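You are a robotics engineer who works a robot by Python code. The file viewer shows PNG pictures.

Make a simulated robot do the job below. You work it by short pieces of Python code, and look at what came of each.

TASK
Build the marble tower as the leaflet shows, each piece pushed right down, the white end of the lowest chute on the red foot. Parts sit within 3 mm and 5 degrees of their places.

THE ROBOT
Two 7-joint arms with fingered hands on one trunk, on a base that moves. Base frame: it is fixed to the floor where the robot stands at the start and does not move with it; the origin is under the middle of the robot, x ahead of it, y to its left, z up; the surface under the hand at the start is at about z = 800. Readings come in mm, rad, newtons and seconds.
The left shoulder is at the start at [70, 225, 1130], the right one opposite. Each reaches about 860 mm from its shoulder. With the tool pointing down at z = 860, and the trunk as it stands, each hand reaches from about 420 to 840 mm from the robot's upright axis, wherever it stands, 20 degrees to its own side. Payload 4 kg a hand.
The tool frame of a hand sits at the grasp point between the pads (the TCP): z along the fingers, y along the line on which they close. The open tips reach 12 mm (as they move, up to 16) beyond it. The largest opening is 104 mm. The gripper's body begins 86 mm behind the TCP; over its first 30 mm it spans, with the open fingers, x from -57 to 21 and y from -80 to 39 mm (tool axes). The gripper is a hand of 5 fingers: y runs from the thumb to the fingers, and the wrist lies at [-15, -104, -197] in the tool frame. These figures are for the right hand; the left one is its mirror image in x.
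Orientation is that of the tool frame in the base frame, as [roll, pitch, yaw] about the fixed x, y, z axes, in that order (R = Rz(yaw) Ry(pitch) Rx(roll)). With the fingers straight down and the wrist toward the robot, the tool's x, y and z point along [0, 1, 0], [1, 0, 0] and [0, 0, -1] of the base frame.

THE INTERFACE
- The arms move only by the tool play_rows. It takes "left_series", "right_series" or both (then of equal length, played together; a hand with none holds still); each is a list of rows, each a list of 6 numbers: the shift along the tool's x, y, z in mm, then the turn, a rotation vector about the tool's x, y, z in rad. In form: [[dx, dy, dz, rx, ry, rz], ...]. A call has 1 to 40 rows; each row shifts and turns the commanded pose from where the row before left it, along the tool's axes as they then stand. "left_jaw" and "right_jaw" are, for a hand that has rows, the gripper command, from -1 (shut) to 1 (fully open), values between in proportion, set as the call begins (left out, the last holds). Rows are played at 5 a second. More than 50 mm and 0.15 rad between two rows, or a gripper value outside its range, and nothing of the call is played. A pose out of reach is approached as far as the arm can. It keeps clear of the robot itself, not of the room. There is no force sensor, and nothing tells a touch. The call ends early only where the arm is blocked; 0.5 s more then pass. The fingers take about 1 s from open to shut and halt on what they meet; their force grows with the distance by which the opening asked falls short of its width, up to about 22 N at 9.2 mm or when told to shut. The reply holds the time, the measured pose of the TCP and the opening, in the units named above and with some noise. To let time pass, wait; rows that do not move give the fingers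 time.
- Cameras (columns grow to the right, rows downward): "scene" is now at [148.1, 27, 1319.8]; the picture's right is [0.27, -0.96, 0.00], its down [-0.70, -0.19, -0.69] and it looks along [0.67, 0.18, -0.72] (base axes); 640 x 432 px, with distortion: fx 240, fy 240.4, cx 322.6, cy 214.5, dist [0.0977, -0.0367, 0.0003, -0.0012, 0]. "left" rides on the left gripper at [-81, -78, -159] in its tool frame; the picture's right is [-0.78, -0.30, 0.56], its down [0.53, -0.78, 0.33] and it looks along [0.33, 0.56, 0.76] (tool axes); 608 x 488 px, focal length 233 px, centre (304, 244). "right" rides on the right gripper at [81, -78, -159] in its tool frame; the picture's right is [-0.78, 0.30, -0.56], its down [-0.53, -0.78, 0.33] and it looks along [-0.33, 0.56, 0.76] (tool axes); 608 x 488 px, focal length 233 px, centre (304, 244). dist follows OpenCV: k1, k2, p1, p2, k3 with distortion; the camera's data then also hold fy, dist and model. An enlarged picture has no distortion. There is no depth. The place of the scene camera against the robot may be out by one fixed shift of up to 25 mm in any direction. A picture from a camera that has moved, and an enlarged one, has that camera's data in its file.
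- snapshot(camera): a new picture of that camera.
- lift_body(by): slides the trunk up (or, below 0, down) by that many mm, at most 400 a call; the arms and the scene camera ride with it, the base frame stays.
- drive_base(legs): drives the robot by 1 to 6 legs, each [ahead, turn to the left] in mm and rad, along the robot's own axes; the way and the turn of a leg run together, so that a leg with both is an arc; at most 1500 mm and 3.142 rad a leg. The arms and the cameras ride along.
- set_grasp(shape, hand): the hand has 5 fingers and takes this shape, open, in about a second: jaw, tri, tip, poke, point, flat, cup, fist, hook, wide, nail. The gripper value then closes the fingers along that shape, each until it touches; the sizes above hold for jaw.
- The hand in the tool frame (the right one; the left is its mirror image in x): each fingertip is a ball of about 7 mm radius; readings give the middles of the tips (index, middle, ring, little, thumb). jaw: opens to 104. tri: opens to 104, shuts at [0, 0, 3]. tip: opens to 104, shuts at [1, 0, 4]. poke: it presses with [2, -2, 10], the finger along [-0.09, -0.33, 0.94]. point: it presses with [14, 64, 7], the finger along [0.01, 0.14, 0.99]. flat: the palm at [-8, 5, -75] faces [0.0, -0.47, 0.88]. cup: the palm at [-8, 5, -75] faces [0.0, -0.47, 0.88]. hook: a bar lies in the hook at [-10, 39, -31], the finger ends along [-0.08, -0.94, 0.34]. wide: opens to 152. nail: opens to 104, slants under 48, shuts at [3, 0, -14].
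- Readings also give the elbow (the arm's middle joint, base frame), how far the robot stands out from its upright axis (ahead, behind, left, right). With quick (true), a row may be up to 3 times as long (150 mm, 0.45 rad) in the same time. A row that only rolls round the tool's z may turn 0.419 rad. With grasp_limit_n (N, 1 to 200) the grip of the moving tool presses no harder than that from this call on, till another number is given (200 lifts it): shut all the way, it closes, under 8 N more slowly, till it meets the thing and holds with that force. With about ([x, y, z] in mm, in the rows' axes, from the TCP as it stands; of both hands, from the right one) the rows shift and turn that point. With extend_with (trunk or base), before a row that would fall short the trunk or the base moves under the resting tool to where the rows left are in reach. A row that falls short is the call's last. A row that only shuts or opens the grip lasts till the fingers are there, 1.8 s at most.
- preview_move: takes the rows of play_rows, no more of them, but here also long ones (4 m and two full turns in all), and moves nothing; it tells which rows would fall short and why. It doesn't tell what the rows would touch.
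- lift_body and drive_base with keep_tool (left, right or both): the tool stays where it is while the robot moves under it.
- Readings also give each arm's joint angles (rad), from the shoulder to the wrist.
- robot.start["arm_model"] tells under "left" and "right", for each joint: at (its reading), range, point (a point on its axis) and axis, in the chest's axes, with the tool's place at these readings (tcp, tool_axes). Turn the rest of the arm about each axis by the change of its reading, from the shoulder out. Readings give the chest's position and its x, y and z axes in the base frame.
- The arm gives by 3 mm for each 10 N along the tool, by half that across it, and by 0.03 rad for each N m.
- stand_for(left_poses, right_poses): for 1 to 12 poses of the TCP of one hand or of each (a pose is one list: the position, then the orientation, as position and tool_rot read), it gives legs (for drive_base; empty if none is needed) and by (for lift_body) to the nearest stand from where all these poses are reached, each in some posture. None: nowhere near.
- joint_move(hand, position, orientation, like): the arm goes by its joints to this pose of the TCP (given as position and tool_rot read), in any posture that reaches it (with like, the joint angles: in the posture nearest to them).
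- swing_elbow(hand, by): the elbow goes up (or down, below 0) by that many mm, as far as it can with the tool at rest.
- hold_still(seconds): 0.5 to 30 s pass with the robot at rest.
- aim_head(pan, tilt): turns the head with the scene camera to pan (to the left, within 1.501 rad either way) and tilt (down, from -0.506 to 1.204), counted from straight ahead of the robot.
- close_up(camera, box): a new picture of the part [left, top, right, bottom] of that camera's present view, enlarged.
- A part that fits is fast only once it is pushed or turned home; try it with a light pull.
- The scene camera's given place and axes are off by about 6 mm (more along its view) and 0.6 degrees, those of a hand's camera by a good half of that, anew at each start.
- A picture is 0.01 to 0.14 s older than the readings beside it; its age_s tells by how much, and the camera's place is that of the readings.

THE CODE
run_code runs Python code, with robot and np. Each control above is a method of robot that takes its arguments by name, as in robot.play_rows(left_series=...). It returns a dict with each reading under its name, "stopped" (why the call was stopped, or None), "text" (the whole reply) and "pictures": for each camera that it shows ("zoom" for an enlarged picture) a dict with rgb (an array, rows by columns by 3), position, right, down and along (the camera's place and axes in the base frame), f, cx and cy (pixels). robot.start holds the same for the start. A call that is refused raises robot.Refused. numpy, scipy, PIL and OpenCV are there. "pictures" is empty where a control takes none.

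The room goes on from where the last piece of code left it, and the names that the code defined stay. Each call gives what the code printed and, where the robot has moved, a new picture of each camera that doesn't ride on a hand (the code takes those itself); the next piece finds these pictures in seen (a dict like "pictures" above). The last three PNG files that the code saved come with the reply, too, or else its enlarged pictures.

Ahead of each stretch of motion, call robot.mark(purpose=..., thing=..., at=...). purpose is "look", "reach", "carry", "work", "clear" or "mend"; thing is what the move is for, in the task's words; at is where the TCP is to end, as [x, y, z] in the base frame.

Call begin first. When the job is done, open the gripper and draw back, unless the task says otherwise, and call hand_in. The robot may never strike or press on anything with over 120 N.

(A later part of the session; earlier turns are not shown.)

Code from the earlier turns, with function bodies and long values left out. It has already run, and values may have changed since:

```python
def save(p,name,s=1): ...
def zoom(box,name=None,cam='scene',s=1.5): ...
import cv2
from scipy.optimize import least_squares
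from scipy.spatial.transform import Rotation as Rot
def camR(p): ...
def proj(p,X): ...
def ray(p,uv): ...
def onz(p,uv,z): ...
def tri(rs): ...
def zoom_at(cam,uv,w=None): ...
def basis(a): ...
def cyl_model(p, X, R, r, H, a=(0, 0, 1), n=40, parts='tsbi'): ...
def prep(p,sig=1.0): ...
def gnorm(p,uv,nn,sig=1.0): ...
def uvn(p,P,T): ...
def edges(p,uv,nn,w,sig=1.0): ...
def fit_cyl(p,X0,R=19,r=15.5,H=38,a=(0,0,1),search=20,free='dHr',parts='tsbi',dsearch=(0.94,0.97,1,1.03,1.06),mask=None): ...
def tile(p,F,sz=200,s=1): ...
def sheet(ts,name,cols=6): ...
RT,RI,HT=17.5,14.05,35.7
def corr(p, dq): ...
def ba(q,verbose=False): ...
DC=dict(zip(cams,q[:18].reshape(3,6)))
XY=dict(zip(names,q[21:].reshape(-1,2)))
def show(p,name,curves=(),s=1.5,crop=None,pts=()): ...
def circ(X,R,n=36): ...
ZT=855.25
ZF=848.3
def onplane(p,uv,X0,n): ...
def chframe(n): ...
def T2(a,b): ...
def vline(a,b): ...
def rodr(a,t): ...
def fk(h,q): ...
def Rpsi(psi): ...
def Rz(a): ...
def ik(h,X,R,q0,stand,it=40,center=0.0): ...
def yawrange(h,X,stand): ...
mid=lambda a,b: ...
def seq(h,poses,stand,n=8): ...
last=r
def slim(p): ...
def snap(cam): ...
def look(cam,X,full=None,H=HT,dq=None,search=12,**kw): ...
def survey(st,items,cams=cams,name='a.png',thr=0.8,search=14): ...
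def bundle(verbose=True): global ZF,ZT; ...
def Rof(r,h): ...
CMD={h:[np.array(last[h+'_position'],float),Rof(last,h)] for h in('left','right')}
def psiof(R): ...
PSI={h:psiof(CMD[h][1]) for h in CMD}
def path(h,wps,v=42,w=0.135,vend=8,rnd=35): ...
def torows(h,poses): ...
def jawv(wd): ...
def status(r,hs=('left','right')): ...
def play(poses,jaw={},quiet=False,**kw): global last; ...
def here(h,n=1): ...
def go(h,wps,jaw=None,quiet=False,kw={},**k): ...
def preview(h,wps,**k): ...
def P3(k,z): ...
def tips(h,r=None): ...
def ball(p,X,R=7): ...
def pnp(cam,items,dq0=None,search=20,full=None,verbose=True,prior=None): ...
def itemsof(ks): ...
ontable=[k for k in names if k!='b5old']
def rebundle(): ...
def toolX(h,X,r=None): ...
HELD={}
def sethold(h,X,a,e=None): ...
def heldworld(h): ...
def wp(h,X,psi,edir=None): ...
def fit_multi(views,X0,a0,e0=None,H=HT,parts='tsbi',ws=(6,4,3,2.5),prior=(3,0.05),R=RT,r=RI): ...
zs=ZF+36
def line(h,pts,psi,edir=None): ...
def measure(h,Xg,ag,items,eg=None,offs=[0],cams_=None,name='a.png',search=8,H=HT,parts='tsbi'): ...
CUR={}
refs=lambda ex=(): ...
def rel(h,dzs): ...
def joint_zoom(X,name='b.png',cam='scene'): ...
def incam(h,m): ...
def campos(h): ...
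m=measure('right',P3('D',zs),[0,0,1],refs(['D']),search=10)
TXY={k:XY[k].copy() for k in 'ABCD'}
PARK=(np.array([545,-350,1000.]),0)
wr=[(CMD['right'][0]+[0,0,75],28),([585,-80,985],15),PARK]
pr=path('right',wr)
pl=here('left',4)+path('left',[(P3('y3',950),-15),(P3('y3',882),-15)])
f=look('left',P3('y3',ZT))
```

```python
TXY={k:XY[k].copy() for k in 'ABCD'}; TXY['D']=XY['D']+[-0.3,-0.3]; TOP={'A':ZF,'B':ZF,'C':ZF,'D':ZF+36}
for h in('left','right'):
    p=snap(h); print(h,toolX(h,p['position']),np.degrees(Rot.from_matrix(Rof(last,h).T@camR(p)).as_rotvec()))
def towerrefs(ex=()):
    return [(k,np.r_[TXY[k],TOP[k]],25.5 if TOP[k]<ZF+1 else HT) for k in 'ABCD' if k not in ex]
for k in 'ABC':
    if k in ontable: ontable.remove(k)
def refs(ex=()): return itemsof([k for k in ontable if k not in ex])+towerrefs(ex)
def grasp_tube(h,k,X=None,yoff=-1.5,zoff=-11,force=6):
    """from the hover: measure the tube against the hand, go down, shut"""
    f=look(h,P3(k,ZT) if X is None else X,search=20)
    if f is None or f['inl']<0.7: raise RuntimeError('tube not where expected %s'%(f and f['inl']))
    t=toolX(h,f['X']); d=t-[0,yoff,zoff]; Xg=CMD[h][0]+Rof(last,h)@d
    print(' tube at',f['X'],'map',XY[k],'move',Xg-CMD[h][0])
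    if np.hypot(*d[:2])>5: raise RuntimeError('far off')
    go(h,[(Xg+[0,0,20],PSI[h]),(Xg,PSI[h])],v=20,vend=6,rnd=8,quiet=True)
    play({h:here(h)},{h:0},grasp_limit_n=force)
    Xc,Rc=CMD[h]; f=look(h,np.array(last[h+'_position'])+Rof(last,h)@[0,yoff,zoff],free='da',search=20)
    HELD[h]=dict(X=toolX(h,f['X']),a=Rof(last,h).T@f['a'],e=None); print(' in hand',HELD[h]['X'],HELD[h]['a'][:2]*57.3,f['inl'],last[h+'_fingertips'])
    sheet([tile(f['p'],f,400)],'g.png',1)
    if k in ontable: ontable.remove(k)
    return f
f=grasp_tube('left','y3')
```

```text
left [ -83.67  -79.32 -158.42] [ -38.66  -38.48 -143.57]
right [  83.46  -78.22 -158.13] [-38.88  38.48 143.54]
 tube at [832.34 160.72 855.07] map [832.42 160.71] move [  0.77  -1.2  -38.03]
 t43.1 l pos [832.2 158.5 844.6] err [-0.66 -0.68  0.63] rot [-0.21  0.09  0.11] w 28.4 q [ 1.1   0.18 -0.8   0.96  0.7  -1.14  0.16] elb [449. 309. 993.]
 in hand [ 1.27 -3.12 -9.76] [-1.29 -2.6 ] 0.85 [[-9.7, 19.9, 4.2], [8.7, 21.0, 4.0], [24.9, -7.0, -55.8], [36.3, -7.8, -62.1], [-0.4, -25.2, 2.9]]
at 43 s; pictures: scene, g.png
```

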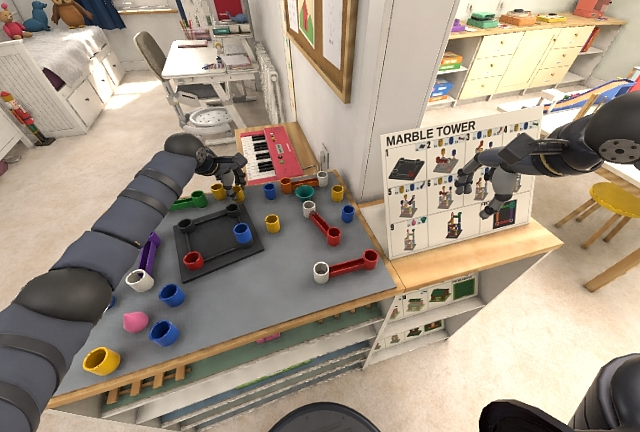

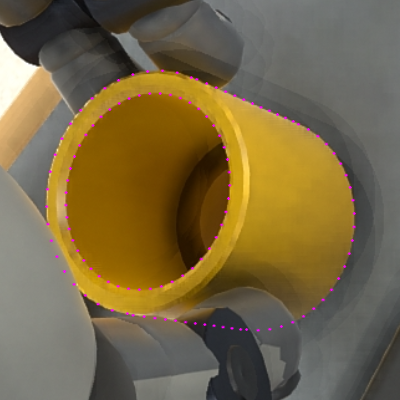

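```python
TC={}
for h,s_ in(('left',-1),('right',1)):
    R0=Rot.from_rotvec(np.radians([-38.77,38.48*s_,143.55*s_])).as_matrix()
    TC[h]=(np.array([82.0*s_,-79.0,-158.5])+R0@DC[h][3:],R0@Rot.from_rotvec(DC[h][:3]).as_matrix())
def intool(h,p,X,vec=False):
    c=camR(p).T@(np.array(X)-(0 if vec else p['position'])); return TC[h][1]@c+(0 if vec else TC[h][0])
HELD['left']=dict(X=intool('left',f['p'],f['X']),a=intool('left',f['p'],f['a'],True),e=None); print(HELD['left'])
OFF={'left':np.zeros(3),'right':np.array([0.3,0,-1.6])}   # true minus commanded
def carry_tube(h,col,psi,lift=None,via=(),clear=9):
    tgt=np.r_[XY[col],TOP[col]+36+8+clear]; X,ps,t=wp(h,tgt-OFF[h],psi)
    z=max(X[2]+22,lift or 0); X0=CMD[h][0]
    go(h,[([X0[0],X0[1],z],PSI[h]),*via,([X[0],X[1],z],ps,t),(X,ps,t)],rnd=25)
    return tgt
def hover_measure(h,tgt,col,**k):
    m=measure(h,tgt,[0,0,1],refs([col]),search=24,**k); sethold(h,m['X'],m['a'])
    p=corr(snap(h),CUR[h]); print(' in tool',intool(h,p,m['X']),intool(h,p,m['a'],True)[:2]*57.3,'off target',m['X']-tgt)
    OFF[h]=p['position']-CMD[h][1]@TC[h][0]-CMD[h][0]; print(' arm off',OFF[h])
    return m
robot.mark(purpose='carry',thing='yellow tube',at=[*map(float,XY['C']),874])
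tgt=carry_tube('left','C',-15); m=hover_measure('left',tgt,'C')
```

```text
{'X': array([  0.69,  -4.45, -11.04]), 'a': array([-0.03, -0.05, -1.  ]), 'e': None}
 t44.9 l pos [764.5 163.  890.9] err [ 0.61 -0.66  1.  ] rot [ 0.07 -0.01  0.2 ] w 29.1 q [ 1.04  0.33 -0.78  1.36  0.73 -1.39  0.32] elb [429. 356. 986.]
 meas [762.61 164.36 902.02] tilt [ 0.91 -0.24]  [('l', 0, 7, 0.81), ('s', 0, 20, 0.72)]
 in tool [  0.37  -3.91 -11.29] [-1.52 -1.71] off target [ 2.28 -1.26  0.91]
 arm off [ 2.22 -0.95  0.85]
at 45 s; pictures: scene, a.png
```

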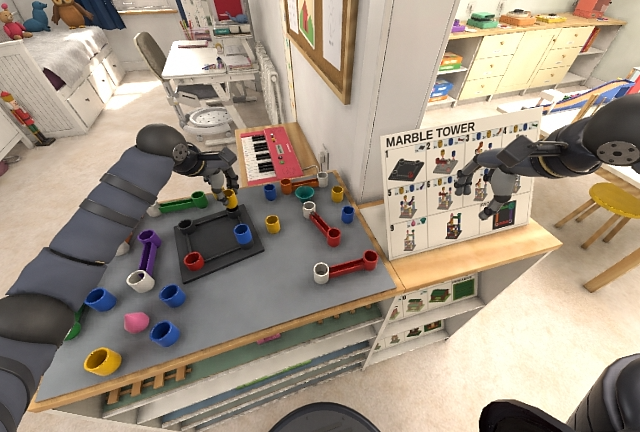

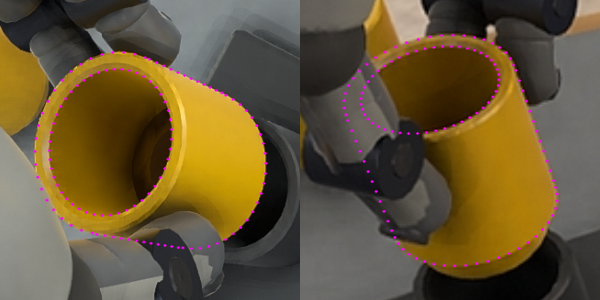

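```python
def insert_tube(h,col,m,press=2.5,aim=None,release=50,parts='tsbi'):
    zs=TOP[col]+36; psi=PSI[h]; z0=m['X'][2]-zs; xy=XY[col] if aim is None else aim
    d=xy-TXY[col]; n=np.linalg.norm(d); xy=TXY[col]+d*min(1,0.45/(n+1e-9))     # stay inside the socket's play
    pt=lambda dz,xy=xy: np.r_[xy,zs+dz]
    play({h:line(h,[pt(dz) for dz in ((z0+11)/2,11,9,6.5,4,2.5)],psi)},quiet=True)
    m=measure(h,pt(2.5),[0,0,1],refs([col]),search=14); print(' at 2.5: is %.2f'%(m['X'][2]-zs),m['X'][:2]-xy)
    if abs(m['X'][2]-zs-2.5)>2 or np.linalg.norm(m['X'][:2]-xy)>2.2: raise RuntimeError('not sliding in')
    sethold(h,m['X'],m['a'])
    play({h:line(h,[pt(dz) for dz in (1,-1,-press)],psi)},quiet=True)
    m=measure(h,pt(0),[0,0,1],refs([col]),search=10); print(' pressed: is %.2f'%(m['X'][2]-zs),m['X'][:2]-XY[col])
    if abs(m['X'][2]-zs)>0.9: raise RuntimeError('not seated')
    return m
def release_tube(h,col,wd=50,up=1.5):
    zs=TOP[col]+36
    play({h:rel(h,[0,up,up])},{h:wd},quiet=True)
    m=measure(h,np.r_[XY[col],zs],[0,0,1],refs([col]),search=12); print(' released: is %.2f'%(m['X'][2]-zs),m['X'][:2]-XY[col])
    TOP[col]=zs; TXY[col]=m['X'][:2]; return m
robot.mark(purpose='work',thing='yellow tube',at=[*map(float,XY['C']),872])
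m=insert_tube('left','C',m)
robot.mark(purpose='clear',thing='yellow tube',at=[*map(float,XY['C']),940])
m=release_tube('left','C')
```

```text
meas [759.24 165.34 885.78] tilt [0.15 0.2 ]  [('l', 0, 7, 0.86), ('s', 0, 19, 0.78)]
 at 2.5: is 1.67 [-1.09 -0.27]
 meas [759.88 166.01 883.93] tilt [0.1 0. ]  [('l', 0, 6, 0.83), ('s', 0, 18, 0.74)]
 pressed: is -0.18 [-0.45  0.39]
 meas [759.58 165.71 884.04] tilt [0.15 0.05]  [('l', 0, 7, 0.98), ('s', 0, 19, 0.79)]
 released: is -0.07 [-0.75  0.09]
at 49 s; pictures: scene, a.png
```

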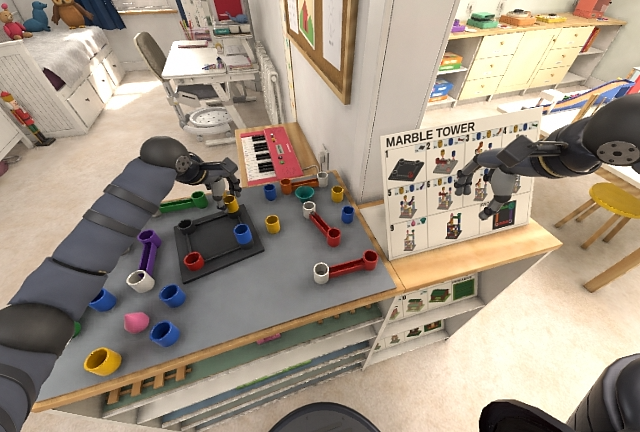

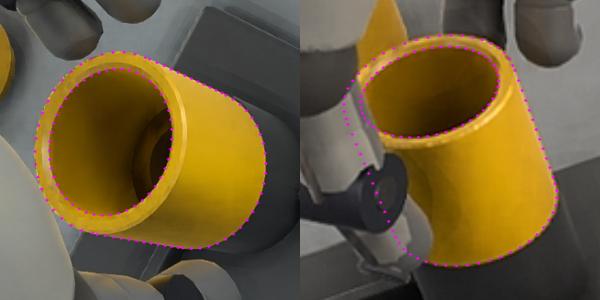

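```python
def chute(n):
    w,c=XY[n+'w'],XY[n+'c']; d=c-w; return (w+c)/2,np.degrees(np.arctan2(d[1],d[0]))
mR2,dR2=chute('R2'); psi=dR2+90; print(mR2,psi)
mAB=(XY['A']+XY['B'])/2
w1=[(CMD['left'][0]+[0,0,70],-20),([*mR2,950],psi),([*mR2,872],psi)]
print(preview('left',w1+[([*mR2,835],psi),([*mR2,940],psi),([*mAB,940],109.7),([*mAB,862],109.7)],v=49,w=0.149))
```

```text
[677.55 -72.37] -64.50991949940308
every row is in reach
left fingertips at the last pose, as now bent (base frame): [[662.0, 291.0, 858.0], [645.0, 286.0, 858.0], [643.0, 243.0, 918.0], [632.0, 238.0, 924.0], [675.0, 226.0, 859.0]]
at 49 s; pictures: scene
```

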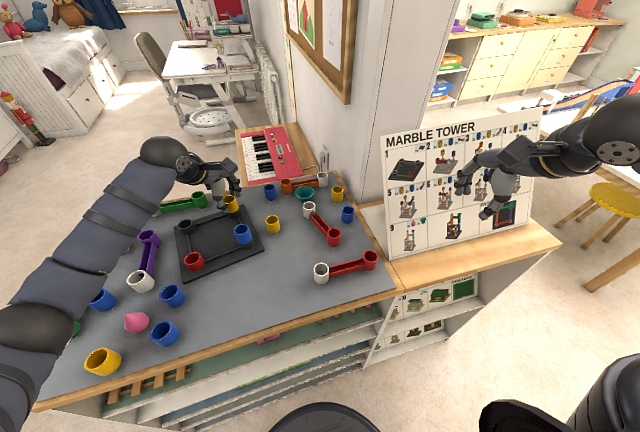

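```python
robot.mark(purpose='reach',thing='red chute',at=[*map(float,mR2),835])
r=go('left',w1,rnd=30)
def chute_guess(n):
    mm,dd=chute(n); return np.r_[mm,ZT],np.array([np.cos(np.radians(dd)),np.sin(np.radians(dd)),0])
def see_chute(h,n):
    X,e=chute_guess(n); m=measure(h,X,[0,0,1],refs([n+'w',n+'c']),eg=e,offs=[-60,60],search=16)
    p=corr(snap(h),CUR[h]); m['t']=intool(h,p,m['X']); m['te']=intool(h,p,m['e'],True); m['ta']=intool(h,p,m['a'],True)
    OFF[h]=p['position']-CMD[h][1]@TC[h][0]-CMD[h][0]
    print(' off map',m['X']-X,'in tool',m['t'],'e',m['te']*57.3,'a',m['ta']*57.3,'arm off',OFF[h]); return m
m=see_chute('left','R2'); save(snap('left'),'b.png',1.5)
```

```text
t51.8 l pos [679.8 -73.6 872.8] err [ 2.25 -1.23  0.8 ] rot [0.08 0.17 0.12] w 50.9 q [ 1.04 -0.01 -0.95  1.28  0.99 -1.3  -0.23] elb [450. 246. 978.]
 meas [677.47 -72.38 855.29] tilt [ 0.01 -0.01] dir -154.55 [('l', 60, 2, 0.99), ('s', 60, 10, 0.96)]
 off map [-0.07 -0.01  0.26] in tool [ 0.81 -3.4  17.23] e [-57.3   -0.16   0.25] a [ -0.25  -0.13 -57.3 ] arm off [ 1.48 -3.72  1.07]
at 52 s; pictures: scene, a.png, b.png
```

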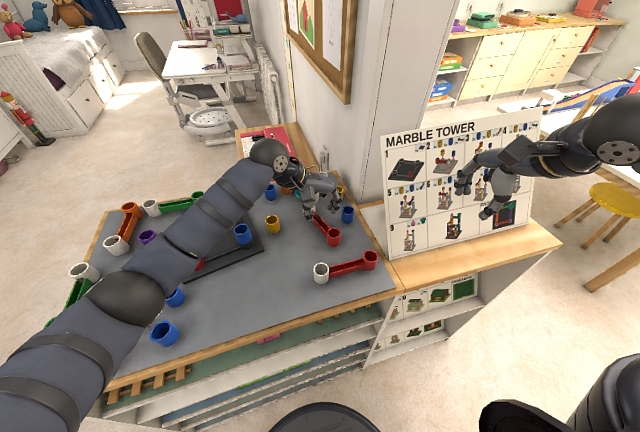

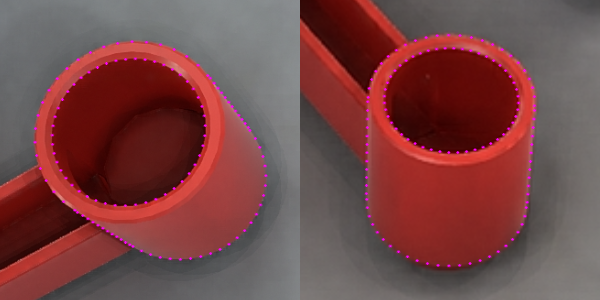

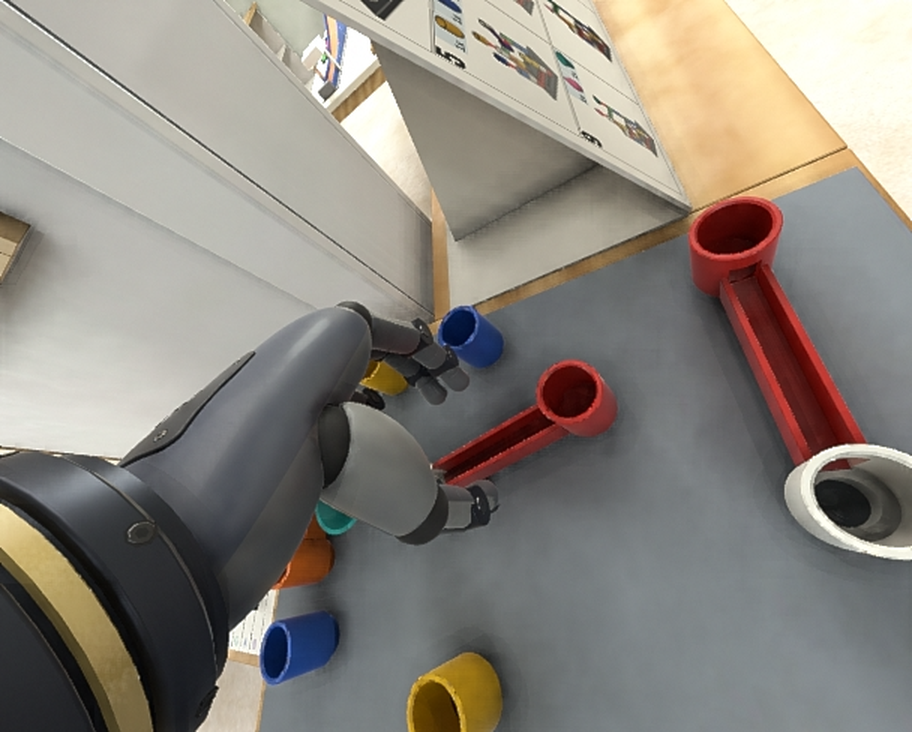

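```python
TC['left']=(TC['left'][0]+[-0.6,1.7,0],TC['left'][1])
def zoom_pts(cam,P,full=None,dq=None,m_=1.25):
    full=full or snap(cam); dq=CUR[cam] if dq is None else dq; uv=proj(corr(full,dq),P); W,Hh=full['rgb'].shape[1],full['rgb'].shape[0]
    ext=np.ptp(uv,axis=0); w=min(max(W/6,ext[0]*m_,ext[1]*m_*W/Hh),W); return corr(zoom_at(cam,(uv.max(0)+uv.min(0))/2,w),dq)
X,e=chute_guess('R2'); nn=np.cross([0,0,1],e); s=np.linspace(-40,40,21)[:,None]
Ls=[X+s*e+y*nn+[0,0,z] for y,z in((9.5,-16),(-9.5,-16),(9.5,-36),(-9.5,-36))]
pz=zoom_pts('left',np.vstack(Ls)); show(pz,'a.png',Ls,s=2)
ps=zoom_pts('scene',np.vstack(Ls)); show(ps,'b.png',Ls,s=2)
for p in (pz,ps):
    print('cam in chute frame',(p['position']-X)@np.c_[e,nn,[0,0,1]])
    for z in (-16,-36):
        ys=np.arange(-16,16.01,0.1); P=X+np.linspace(5,38,20)[:,None,None]*e+ys[None,:,None]*nn+[0,0,z]
        uv,n2=uvn(p,P.reshape(-1,3),np.tile(e,(P.size//3,1))); g=np.median(gnorm(p,uv,n2).reshape(20,-1),0)
        print(z,[(round(ys[i],1),round(g[i],1)) for i in range(1,len(ys)-1) if g[i]>g[i-1] and g[i]>=g[i+1] and g[i]>3])
```

```text
cam in chute frame [ 82.54 -74.03 176.08]
-16 [(np.float64(-15.2), np.float64(17.2)), (np.float64(-9.5), np.float64(10.6)), (np.float64(-9.1), np.float64(7.8)), (np.float64(-6.9), np.float64(9.9)), (np.float64(-6.5), np.float64(58.4)), (np.float64(-5.5), np.float64(9.7)), (np.float64(-4.7), np.float64(5.1)), (np.float64(-3.1), np.float64(4.0)), (np.float64(0.8), np.float64(3.3)), (np.float64(1.0), np.float64(3.4)), (np.float64(5.9), np.float64(10.3)), (np.float64(6.8), np.float64(16.6)), (np.float64(9.6), np.float64(29.1)), (np.float64(10.6), np.float64(3.4)), (np.float64(13.1), np.float64(3.1))]
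-36 [(np.float64(-12.6), np.float64(4.3)), (np.float64(-10.9), np.float64(4.5)), (np.float64(-10.2), np.float64(3.4)), (np.float64(-9.1), np.float64(18.3)), (np.float64(-2.8), np.float64(11.0)), (np.float64(-2.4), np.float64(9.2)), (np.float64(0.1), np.float64(10.3)), (np.float64(0.6), np.float64(60.1)), (np.float64(1.7), np.float64(9.4)), (np.float64(2.4), np.float64(5.2)), (np.float64(4.2), np.float64(3.8)), (np.float64(14.2), np.float64(9.9)), (np.float64(15.2), np.float64(15.8))]
cam in chute frame [ 363.89 -238.42  475.29]
-16 [(np.float64(-9.0), np.float64(10.9)), (np.float64(-6.4), np.float64(52.7)), (np.float64(-4.7), np.float64(3.3)), (np.float64(-0.8), np.float64(5.3)), (np.float64(-0.4), np.float64(4.8)), (np.float64(-0.2), np.float64(4.5)), (np.float64(1.3), np.float64(3.5)), (np.float64(1.7), np.float64(3.4)), (np.float64(3.4), np.float64(3.3)), (np.float64(5.2), np.float64(6.0)), (np.float64(5.4), np.float64(6.1)), (np.float64(6.8), np.float64(30.1)), (np.float64(9.5), np.float64(23.8))]
-36 [(np.float64(-15.1), np.float64(5.5)), (np.float64(-8.9), np.float64(15.2)), (np.float64(0.2), np.float64(9.2)), (np.float64(0.5), np.float64(9.3)), (np.float64(3.0), np.float64(48.5)), (np.float64(8.7), np.float64(3.2)), (np.float64(9.1), np.float64(3.6)), (np.float64(9.5), np.float64(3.3)), (np.float64(9.9), np.float64(3.4)), (np.float64(14.7), np.float64(3.8)), (np.float64(15.2), np.float64(4.4))]
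at 52 s; pictures: a.png, b.png
```

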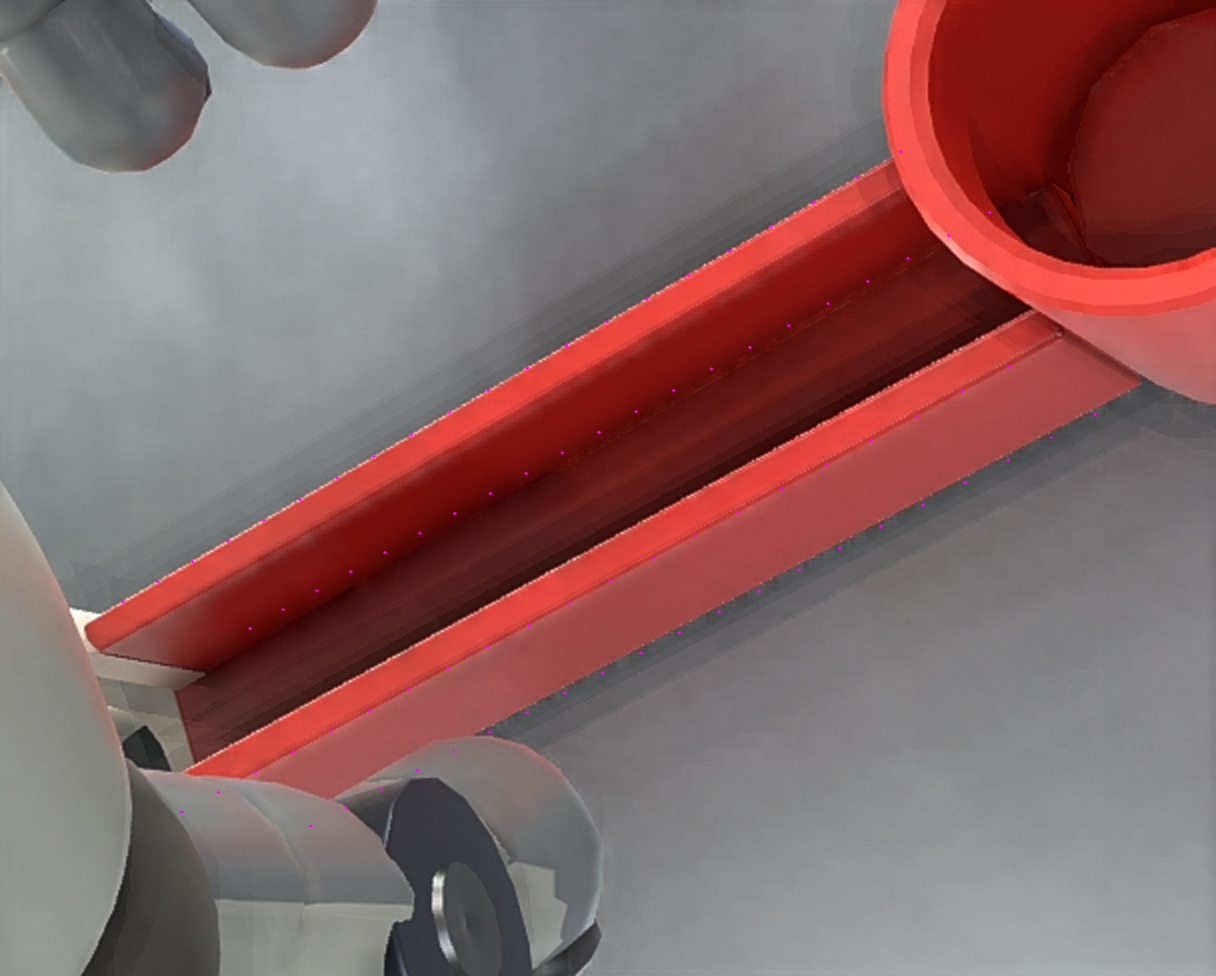

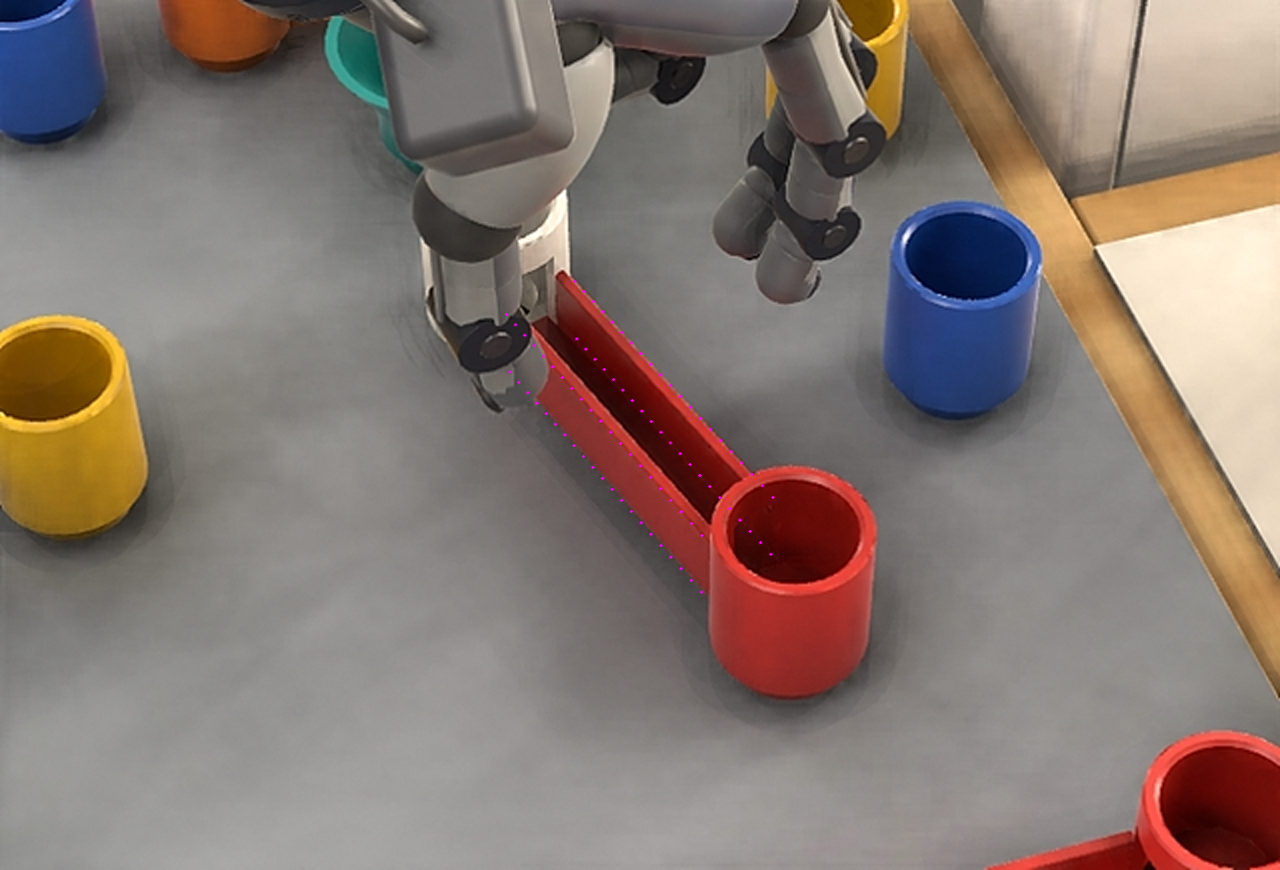

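```python
def chan_model(p,X,a,e,side):
    nn=np.cross(a,e); s=np.linspace(-38,38,30)[:,None]
    P=np.vstack([X+s*e+y*side*nn+z*a for y,z in((-9.55,-16),(-6.8,-16),(6.5,-16),(9.5,-35.1))]); return P,np.tile(e,(len(P),1))
def fit_chute(tubes,chans,X0,a0,e0,ws=(8,5,3,2.5)):
    X0=np.array(X0,float); a0=np.array(a0,float); e0=np.array(e0,float); e0=e0-a0*(a0@e0); e0/=np.linalg.norm(e0)
    def un(q):
        Rq=Rot.from_rotvec(q[3:]*0.01).as_matrix(); return X0+q[:3],Rq@a0,Rq@e0
    mods=[(p,(lambda X,a,e,p=p,o=o:cyl_model(p,X+o*e,RT,RI,HT,a,40)[:2]),1) for p,o in tubes]
    for p in chans:
        sd=np.sign((p['position']-X0)@np.cross(a0,e0)); k=p['f']/np.linalg.norm(p['position']-X0)
        mods.append((p,(lambda X,a,e,p=p,sd=sd:chan_model(p,X,a,e,sd)),min(1.3,k*1.3/8)))
    q=np.zeros(6)
    for w in ws:
        E=[]
        for p,fn,k in mods:
            uv,nn=uvn(p,*fn(*un(q))); H_,W_=p['rgb'].shape[:2]; ed,ok,g=edges(p,uv,nn,max(2,w*k)); ok&=(uv[:,0]>3)&(uv[:,0]<W_-4)&(uv[:,1]>3)&(uv[:,1]<H_-4); E.append((p,fn,ed,nn,ok))
        fr=lambda q:[((proj(p,fn(*un(q))[0])-ed)*nn).sum(1)[ok] for p,fn,ed,nn,ok in E]
        q=least_squares(lambda q:np.r_[np.concatenate(fr(q)),q[:3]/3,q[3:]/5],q,loss='cauchy',f_scale=0.6).x
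    X,a,e=un(q); inl=[round(float((abs(rr)<1).sum()/len(x[4])),2) for rr,x in zip(fr(q),E)]; ts=[]
    for p,fn,_ in mods:
        uv=proj(p,fn(X,a,e)[0]); c=(uv.max(0)+uv.min(0))/2; k=300/(np.ptp(uv,axis=0).max()*1.25); M=np.array([[k,0,150-k*c[0]],[0,k,150-k*c[1]]]); o=cv2.warpAffine(np.ascontiguousarray(p['rgb']),M,(300,300),flags=cv2.INTER_AREA)
        for x in (uv@M[:,:2].T+M[:,2])[::2]: cv2.circle(o,(int(x[0]*16),int(x[1]*16)),12,(0,255,255),-1,cv2.LINE_AA,4)
        ts.append(o)
    return dict(X=X,a=a,e=e,inl=inl,tiles=ts)
def measure_chute(h,X,e,items,a=(0,0,1),search=16,cams_=None,name='a.png'):
    X=np.array(X,float); e=np.array(e,float); a=np.array(a,float); tubes=[]; fulls={}; sh={}; info=[]
    for c in cams_ or (h,'scene'):
        fulls[c]=full=snap(c); d,ob=pnp(c,items,full=full,search=12,verbose=False,prior=np.array([.0015]*3+[1.0]*3)); CUR[c]=d; info.append((c[0],len(ob)))
        if c=='scene' and len(ob)>3: DC[c]=d
        for o in(-60,60):
            f=look(c,X+o*e,full,dq=d,a=a,search=search,free='' if c=='scene' else 'd')
            if f is not None and f['inl']>0.5:
                tubes.append((f['p'],o)); info.append((c[0],o))
                if o not in sh: sh[o]=f['X']
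    if len(sh)==2: X=(sh[60]+sh[-60])/2; e2=sh[60]-sh[-60]; e2[2]=e[2]*120; e=e2/np.linalg.norm(e2)
    elif len(sh)==1: o=list(sh)[0]; X=sh[o]-o*e
    chans=[zoom_pts(c,chan_model(None,X,a,e,1)[0],fulls[c]) for c in fulls]
    m=fit_chute(tubes,chans,X,a,e); m=fit_chute(tubes,chans,m['X'],m['a'],m['e'],ws=(4,2.5)); sheet(m['tiles'],name,3)
    p=corr(fulls[h],CUR[h]) if h in fulls else None
    m['dir']=np.degrees(np.arctan2(m['e'][1],m['e'][0])); m['w']=m['X']-60*m['e']; m['c']=m['X']+60*m['e']
    print(' chute',m['X'],'dir %.2f'%m['dir'],'tilt',m['a'][:2]*57.3,info,m['inl'])
    if p is not None:
        m['t']=intool(h,p,m['X']); m['te']=intool(h,p,m['e'],True); m['ta']=intool(h,p,m['a'],True); m['off']=p['position']-CMD[h][1]@TC[h][0]-CMD[h][0]
        print('  in tool',m['t'],'e',m['te']*57.3,'a',m['ta']*57.3,'arm off',m['off'])
    return m
def grasp_chute(h,n,m,yoff=-2,xoff=0,zoff=-21,force=10,opening=38):
    Xg=CMD[h][0]+CMD[h][1]@(m['t']-[xoff,yoff,zoff]); s=np.sign(m['te'][0]); psi=PSI[h]-np.degrees(m['te'][1]*s)
    print(' move',Xg-CMD[h][0],psi-PSI[h])
    go(h,[(Xg+[0,0,20],psi),(Xg,psi)],jaw=opening,v=20,vend=6,rnd=8,quiet=True,kw=dict(grasp_limit_n=force))
    play({h:here(h)},{h:0}); print(last[h+'_fingertips'])
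    for k in(n+'w',n+'c'):
        if k in ontable: ontable.remove(k)
    m=measure_chute(h,m['X'],m['e'],refs()); sethold(h,m['X'],m['a'],m['e']); return m
X,e=chute_guess('R2'); m=measure_chute('left',X,e,refs(['R2w','R2c']))
m=grasp_chute('left','R2',m)
```

```text
chute [677.53 -72.39 855.09] dir -154.55 tilt [0.04 0.08] [('l', 2), ('l', 60), ('s', 10), ('s', 60)] [0.97, 0.98, 0.91, 0.91]
  in tool [ 0.26 -1.67 17.43] e [-57.3   -0.16   0.18] a [ -0.18  -0.2  -57.3 ] arm off [ 1.29 -1.92  1.07]
 move [  0.38  -0.19 -38.43] -0.16052665087033802
 t55.0 l pos [678.7 -72.4 833. ] err [ 0.78  0.16 -0.57] rot [0.03 0.14 0.22] w 15.3 q [ 0.99 -0.   -0.97  1.25  0.97 -1.23 -0.27] elb [441. 248. 959.]
[[-8.0, 12.8, 4.3], [9.2, 11.9, 4.0], [26.0, -7.2, -60.2], [35.5, -7.7, -66.3], [-0.4, -17.5, 3.4]]
 chute [676.83 -70.72 855.23] dir -153.01 tilt [ 0.06 -0.07] [('l', 1), ('l', 60), ('s', 12), ('s', 60)] [1.0, 0.97, 0.55, 0.79]
  in tool [  0.18  -2.57 -21.23] e [-57.28   1.33   0.23] a [ -0.23  -0.1  -57.3 ] arm off [ 0.41 -1.32  1.04]
at 55 s; pictures: scene, a.png
```

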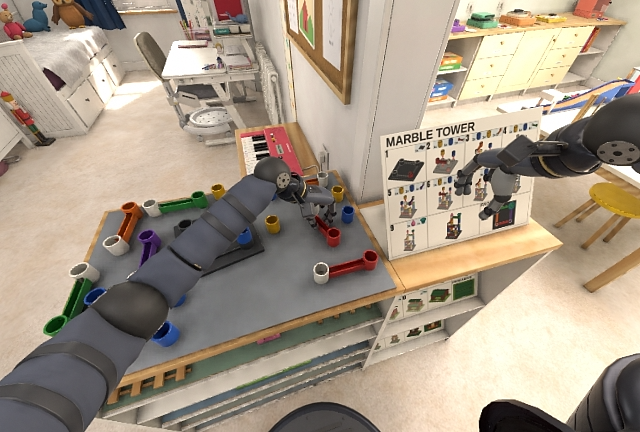

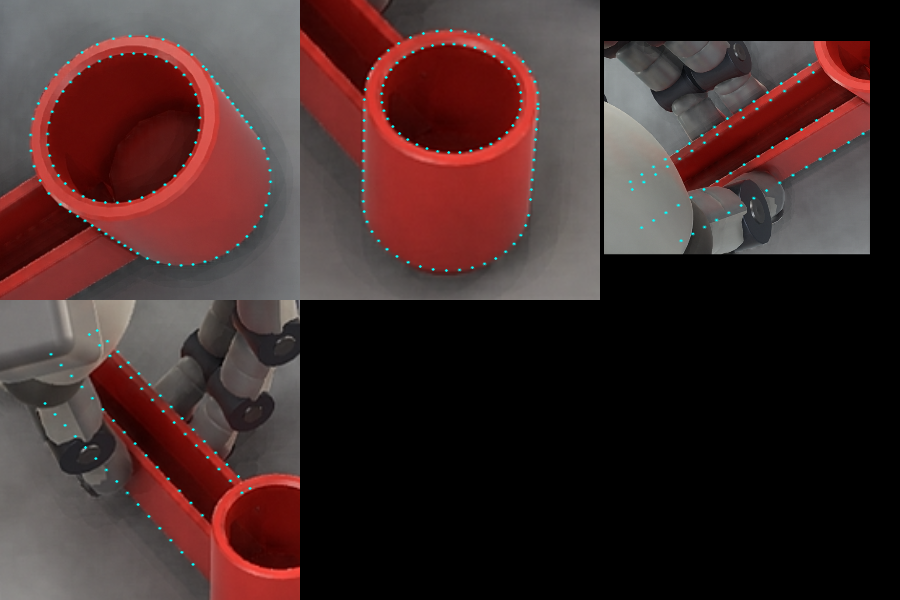

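```python
def ch_target(cw,cc,dz=0,aimw=None,aimc=None):
    w=XY[cw] if aimw is None else aimw; c=XY[cc] if aimc is None else aimc; d=c-w
    return np.r_[(w+c)/2,TOP[cw]+36+dz],np.degrees(np.arctan2(d[1],d[0]))
tgt,ed=ch_target('A','B',17); X,ps,t=wp('left',tgt,109,ed); print(X,ps,np.degrees(t))
X0=CMD['left'][0]; w2=[([X0[0],X0[1],935],PSI['left']),([X[0],X[1],935],ps,t),(X,ps,t)]
print(preview('left',w2))
robot.mark(purpose='carry',thing='red chute',at=[*map(float,X[:2]),863])
r=go('left',w2,rnd=25)
Xh,ah,eh=heldworld('left'); m=measure_chute('left',Xh,eh,refs(['A','B']),search=30)
print('w',m['w']-P3('A',ZF+36),'c',m['c']-P3('B',ZF+36))
```

```text
[662.67 260.45 879.46] 107.98354782504899 [ 0.08  0.05 -0.  ]
every row is in reach
left fingertips at the last pose, as now bent (base frame): [[666.0, 275.0, 876.0], [650.0, 269.0, 876.0], [641.0, 246.0, 940.0], [631.0, 242.0, 946.0], [668.0, 244.0, 877.0]]
 t61.1 l pos [663.1 260.1 879. ] err [ 0.43 -0.35 -0.46] rot [-0.27  0.07  0.16] w 14.7 q [ 1.72  0.33 -1.99  1.3   1.54 -1.84  2.69] elb [ 465.  358. 1167.]
 chute [660.19 257.28 900.18] dir 19.22 tilt [-0.41  0.63] [('l', 5), ('l', 60), ('s', 19), ('s', -60)] [0.96, 0.95, 0.34, 0.63]
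  in tool [  0.47  -2.31 -20.84] e [-57.29   1.14  -0.28] a [  0.29   0.53 -57.3 ] arm off [-2.73  0.09  0.15]
w [-3.48 -0.76 15.89] c [-3.2  -1.6  16.25]
at 61 s; pictures: scene, a.png
```

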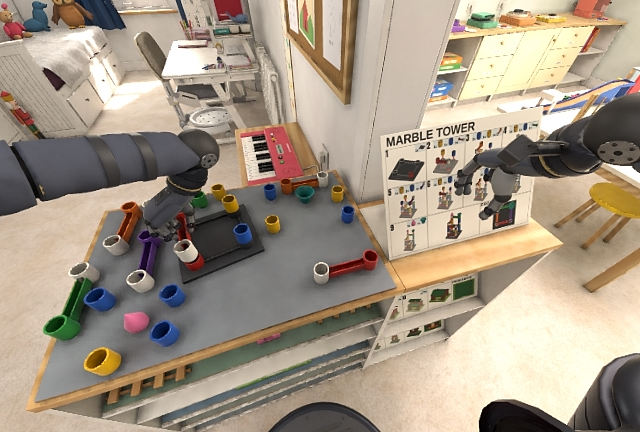

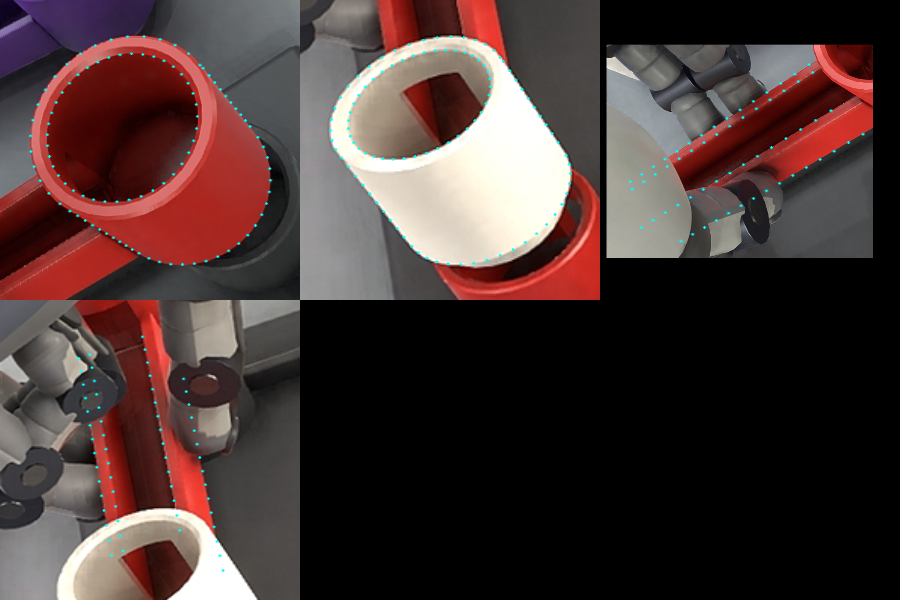

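```python
def clampaim(col,aim=None,lim=0.45):
    d=(XY[col] if aim is None else aim)-TXY[col]; n=np.linalg.norm(d); return TXY[col]+d*min(1,lim/(n+1e-9))
def ch_report(tag,m,cw,cc,zs): print(' ',tag,'w',m['w']-P3(cw,zs),'c',m['c']-P3(cc,zs))
def insert_chute(h,cw,cc,m,press=3,bias=np.zeros(2)):
    zs=TOP[cw]+36; T,ed=ch_target(cw,cc,0,clampaim(cw,XY[cw]+bias),clampaim(cc,XY[cc]+bias)); z0=m['X'][2]-zs
    sethold(h,m['X'],m['a'],m['e']); ln=lambda dzs: line(h,[T+[0,0,dz] for dz in dzs],PSI[h],ed)
    play({h:ln(((z0+12)/2,12,10.5))},quiet=True)
    Xh,ah,eh=heldworld(h); m=measure_chute(h,Xh,eh,refs([cw,cc])); ch_report('at 10.5',m,cw,cc,zs); sethold(h,m['X'],m['a'],m['e'])
    if np.linalg.norm((m['X']-T)[:2])>2: raise RuntimeError('off')
    play({h:ln((9,6.5,4,2.5))},quiet=True)
    Xh,ah,eh=heldworld(h); m=measure_chute(h,Xh,eh,refs([cw,cc])); ch_report('at 2.5',m,cw,cc,zs)
    if max(abs(m['w'][2]-zs-2.5),abs(m['c'][2]-zs-2.5))>2.2: raise RuntimeError('not sliding in')
    sethold(h,m['X'],m['a'],m['e'])
    play({h:ln((1,-1,-press))},quiet=True)
    m=measure_chute(h,T,eh,refs([cw,cc])); ch_report('pressed',m,cw,cc,zs)
    if max(abs(m['w'][2]-zs),abs(m['c'][2]-zs))>1: raise RuntimeError('not seated')
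    return m
def release_chute(h,cw,cc,m,wd=42,up=2):
    zs=TOP[cw]+36
    play({h:rel(h,[0,up,up])},{h:wd},quiet=True)
    m=measure_chute(h,m['X'],m['e'],refs([cw,cc])); ch_report('released',m,cw,cc,zs)
    TOP[cw]=TOP[cc]=zs; TXY[cw]=m['w'][:2]; TXY[cc]=m['c'][:2]; return m
robot.mark(purpose='work',thing='red chute',at=[*map(float,mAB),860])
m=insert_chute('left','A','B',m)
robot.mark(purpose='clear',thing='red chute',at=[*map(float,mAB),940])
m=release_chute('left','A','B',m)
```

```text
chute [663.15 259.53 895.07] dir 19.65 tilt [-0.02  0.11] [('l', 4), ('l', 60), ('s', 19), ('s', -60)] [0.95, 0.96, 0.33, 0.65]
  in tool [  0.49  -2.16 -20.72] e [-57.29   1.03  -0.3 ] a [  0.31   0.56 -57.3 ] arm off [-2.91  1.39  0.77]
  at 10.5 w [-0.38  1.07 10.98] c [-0.39  1.06 10.93]
 chute [663.4  257.27 886.72] dir 19.62 tilt [-0.   -0.36] [('l', 4), ('l', 60), ('s', 20), ('s', -60)] [0.95, 1.0, 0.38, 0.6]
  in tool [  0.49  -2.12 -20.61] e [-57.29   1.05  -0.3 ] a [  0.31   0.57 -57.3 ] arm off [-3.08 -0.79  0.71]
  at 2.5 w [-0.14 -1.17  2.47] c [-0.14 -1.22  2.74]
 chute [663.58 259.09 884.13] dir 19.64 tilt [-0.17 -0.06] [('l', 4), ('l', 60), ('s', 20), ('s', -60)] [0.96, 0.98, 0.35, 0.61]
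  in tool [  0.67  -2.16 -21.18] e [-57.29   1.04  -0.48] a [  0.49   0.47 -57.3 ] arm off [-2.95  0.19  3.29]
  pressed w [ 0.05  0.63 -0.17] c [0.03 0.62 0.2 ]
 chute [663.49 259.1  884.1 ] dir 19.62 tilt [-0.16 -0.09] [('l', 4), ('l', 60), ('s', 20), ('s', -60)] [0.95, 0.99, 0.44, 0.65]
  in tool [  0.33  -2.18 -21.69] e [-57.29   1.03  -0.57] a [  0.58   0.43 -57.3 ] arm off [-3.21  0.16  0.65]
  released w [-0.05  0.67 -0.2 ] c [-0.05  0.61  0.18]
at 66 s; pictures: scene, a.png
```

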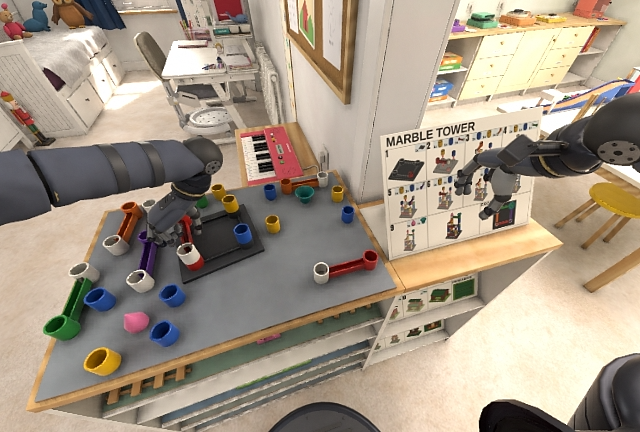

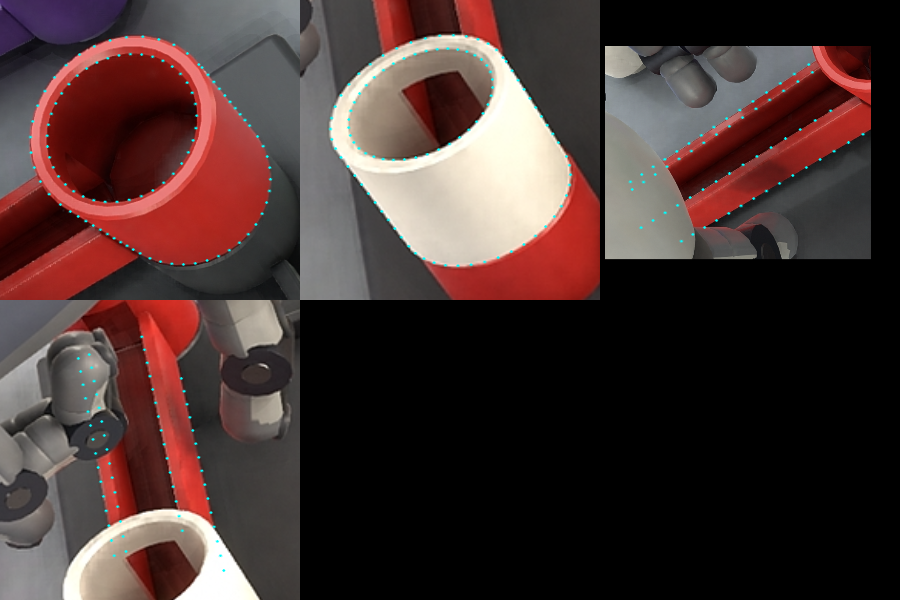

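```python
def reach_chute(h,n,psi,zt,via=(),thing='chute',zh=872):
    mm,dd=chute(n); X0=CMD[h][0]; psi=dd+90+180*round((psi-dd-90)/180)
    w=[([X0[0],X0[1],zt],PSI[h]),*via,([*mm,zt],psi),([*mm,zh],psi)]
    t=preview(h,w+[([*mm,834],psi)]); print(t.split('\n')[0])
    if not t.startswith('every'): raise RuntimeError(t)
    robot.mark(purpose='reach',thing=thing,at=[*map(float,mm),834])
    go(h,w,rnd=30)
    X,e=chute_guess(n); m=measure_chute(h,X,e,refs([n+'w',n+'c']),search=20); print('  off map',m['X']-X,m['dir']-dd); return m
m=reach_chute('left','O1',93,935,thing='orange chute'); save(snap('left'),'b.png',1.3)
```

```text
every row is in reach
 t68.4 l pos [744.3 430.4 872.1] err [0.85 0.72 0.1 ] rot [0.02 0.23 0.23] w 43.1 q [ 1.69  0.45 -2.1   0.93  1.35 -1.53  2.04] elb [ 445.  394. 1154.]
 chute [743.28 429.39 855.23] dir 3.49 tilt [ 0.   -0.12] [('l', 2), ('l', 60), ('s', 22), ('s', -60), ('s', 60)] [0.98, 0.98, 0.52, 0.71, 0.88]
  in tool [-2.31 -1.26 16.53] e [-57.3   -0.15  -0.05] a [  0.05  -0.08 -57.3 ] arm off [-2.28  0.89 -0.36]
  off map [-0.17 -0.29  0.19] -0.03885781762408547
at 68 s; pictures: scene, a.png, b.png
```

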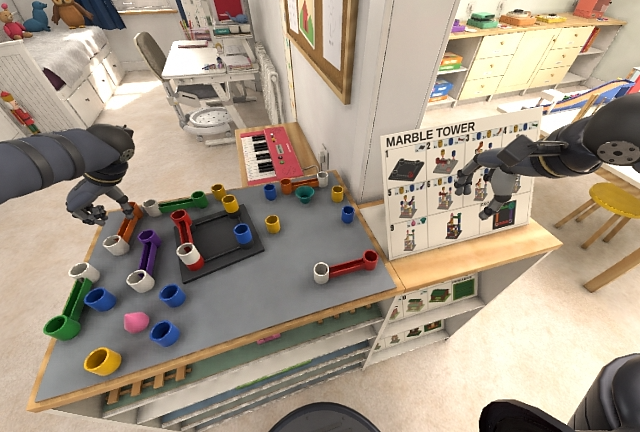

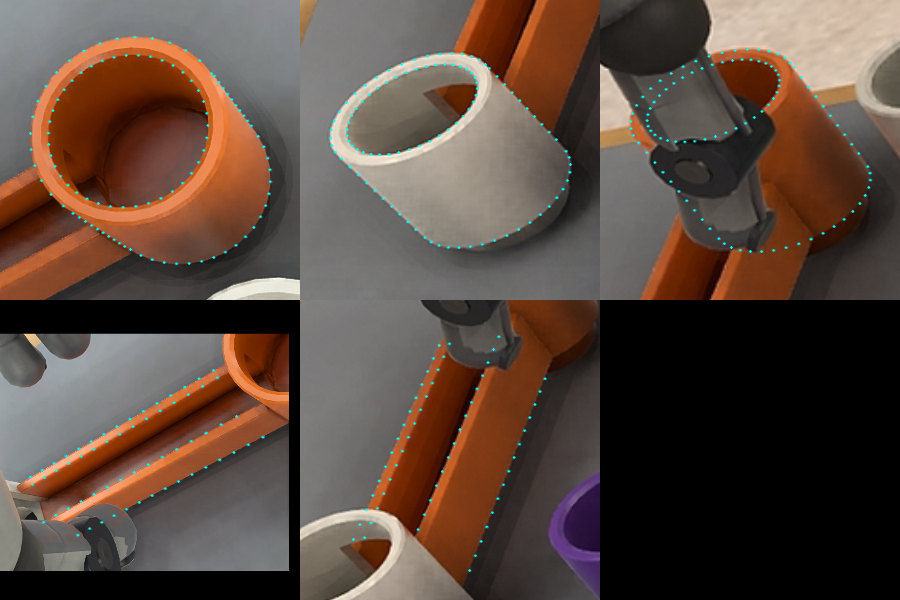

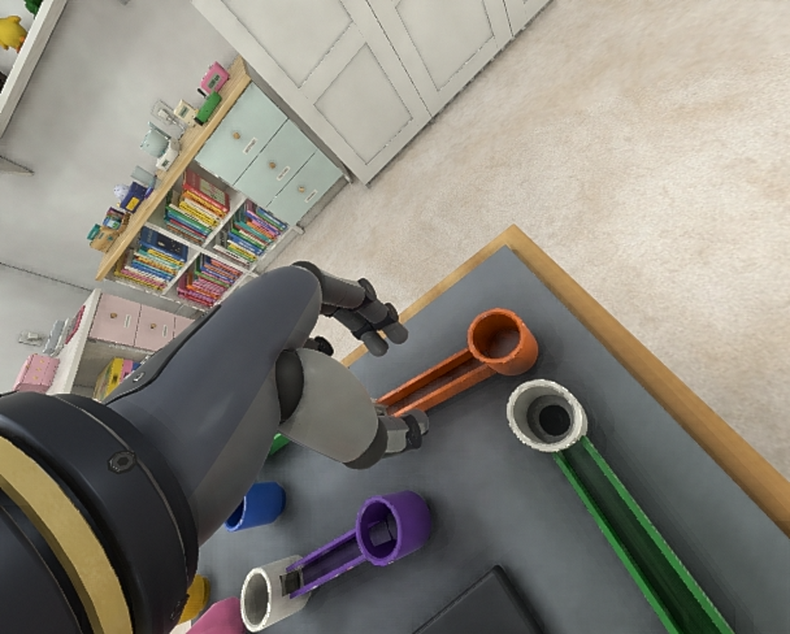

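```python
def grasp_chute(h,n,m,yoff=-2.4,xoff=0,zoff=-21,force=10,opening=38,yaw0=-1.1):
    Xg=CMD[h][0]+CMD[h][1]@(m['t']-[xoff,yoff,zoff]); s=np.sign(m['te'][0]); psi=PSI[h]-np.degrees(m['te'][1]*s)+yaw0
    print(' move',Xg-CMD[h][0],psi-PSI[h])
    if np.linalg.norm((Xg-CMD[h][0])[:2])>7: raise RuntimeError('far off')
    go(h,[(Xg+[0,0,20],psi),(Xg,psi)],jaw=opening,v=20,vend=6,rnd=8,quiet=True,kw=dict(grasp_limit_n=force))
    play({h:here(h)},{h:0}); print(last[h+'_fingertips'])
    for k in(n+'w',n+'c'):
        if k in ontable: ontable.remove(k)
    m=measure_chute(h,m['X'],m['e'],refs()); sethold(h,m['X'],m['a'],m['e']); return m
def carry_chute(h,cw,cc,psi,zt,via=(),thing='chute',hov=16,other=None):
    tgt,ed=ch_target(cw,cc,hov,clampaim(cw),clampaim(cc)); X,ps,t=wp(h,tgt,psi,ed); X0=CMD[h][0]
    w=[([X0[0],X0[1],zt],PSI[h]),*via,([X[0],X[1],max(zt,X[2]+25)],ps,t),(X,ps,t)]
    tx=preview(h,w+[(X-[0,0,22],ps,t)]); print(tx.split('\n')[0],ps)
    if not tx.startswith('every'): raise RuntimeError(tx)
    robot.mark(purpose='carry',thing=thing,at=[float(X[0]),float(X[1]),float(X[2]-hov)])
    pp={h:path(h,w,rnd=25)}; pp.update(other or {}); play(pp)
    Xh,ah,eh=heldworld(h); m=measure_chute(h,Xh,eh,refs([cw,cc]),a=ah,search=34); ch_report('hover',m,cw,cc,TOP[cw]+36); return m
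m=grasp_chute('left','O1',m)
m=carry_chute('left','B','C',19,945,thing='orange chute')
```

```text
move [  2.24   1.28 -37.53] -1.2450760039316577
 t70.8 l pos [745.8 431.7 832.9] err [ 0.11  0.74 -1.57] rot [-0.21  0.16 -0.08] w 14.9 q [ 1.61  0.44 -2.09  0.9   1.32 -1.47  2.04] elb [ 449.  390. 1133.]
[[-9.2, 11.1, 4.6], [8.8, 13.4, 4.3], [24.7, -7.8, -56.8], [35.5, -7.9, -62.8], [-1.0, -18.2, 2.7]]
 chute [743.46 428.15 855.09] dir 0.57 tilt [-0.02  0.14] [('l', 2), ('l', 60), ('s', 22), ('s', -60), ('s', 60)] [0.93, 0.98, 0.52, 0.47, 0.7]
  in tool [ -0.6   -3.61 -20.89] e [-57.28  -1.66  -0.16] a [  0.16   0.1  -57.3 ] arm off [-2.71  0.82 -0.43]
every row is in reach 21.178811667712296
 t74.3 l pos [743.5 221.  916.4] err [ 0.05 -0.04  0.9 ] rot [-0.32  0.31  0.32] w 14.2 q [ 1.85  0.5  -2.03  1.54  1.16 -1.11  1.48] elb [ 431.  405. 1204.]
 chute [740.75 218.47 937.5 ] dir -70.42 tilt [ 2.62 -1.57] [('l', 3), ('l', 60), ('s', 18), ('s', 60)] [0.94, 0.88, 0.44, 0.86]
  in tool [ -2.14  -2.51 -21.49] e [-57.21  -1.85   2.7 ] a [ -2.75   1.61 -57.21] arm off [-0.07  1.3   1.51]
  hover w [ 0.61 -3.69 19.86] c [ 0.5  -3.63 14.92]
at 74 s; pictures: scene, a.png
```

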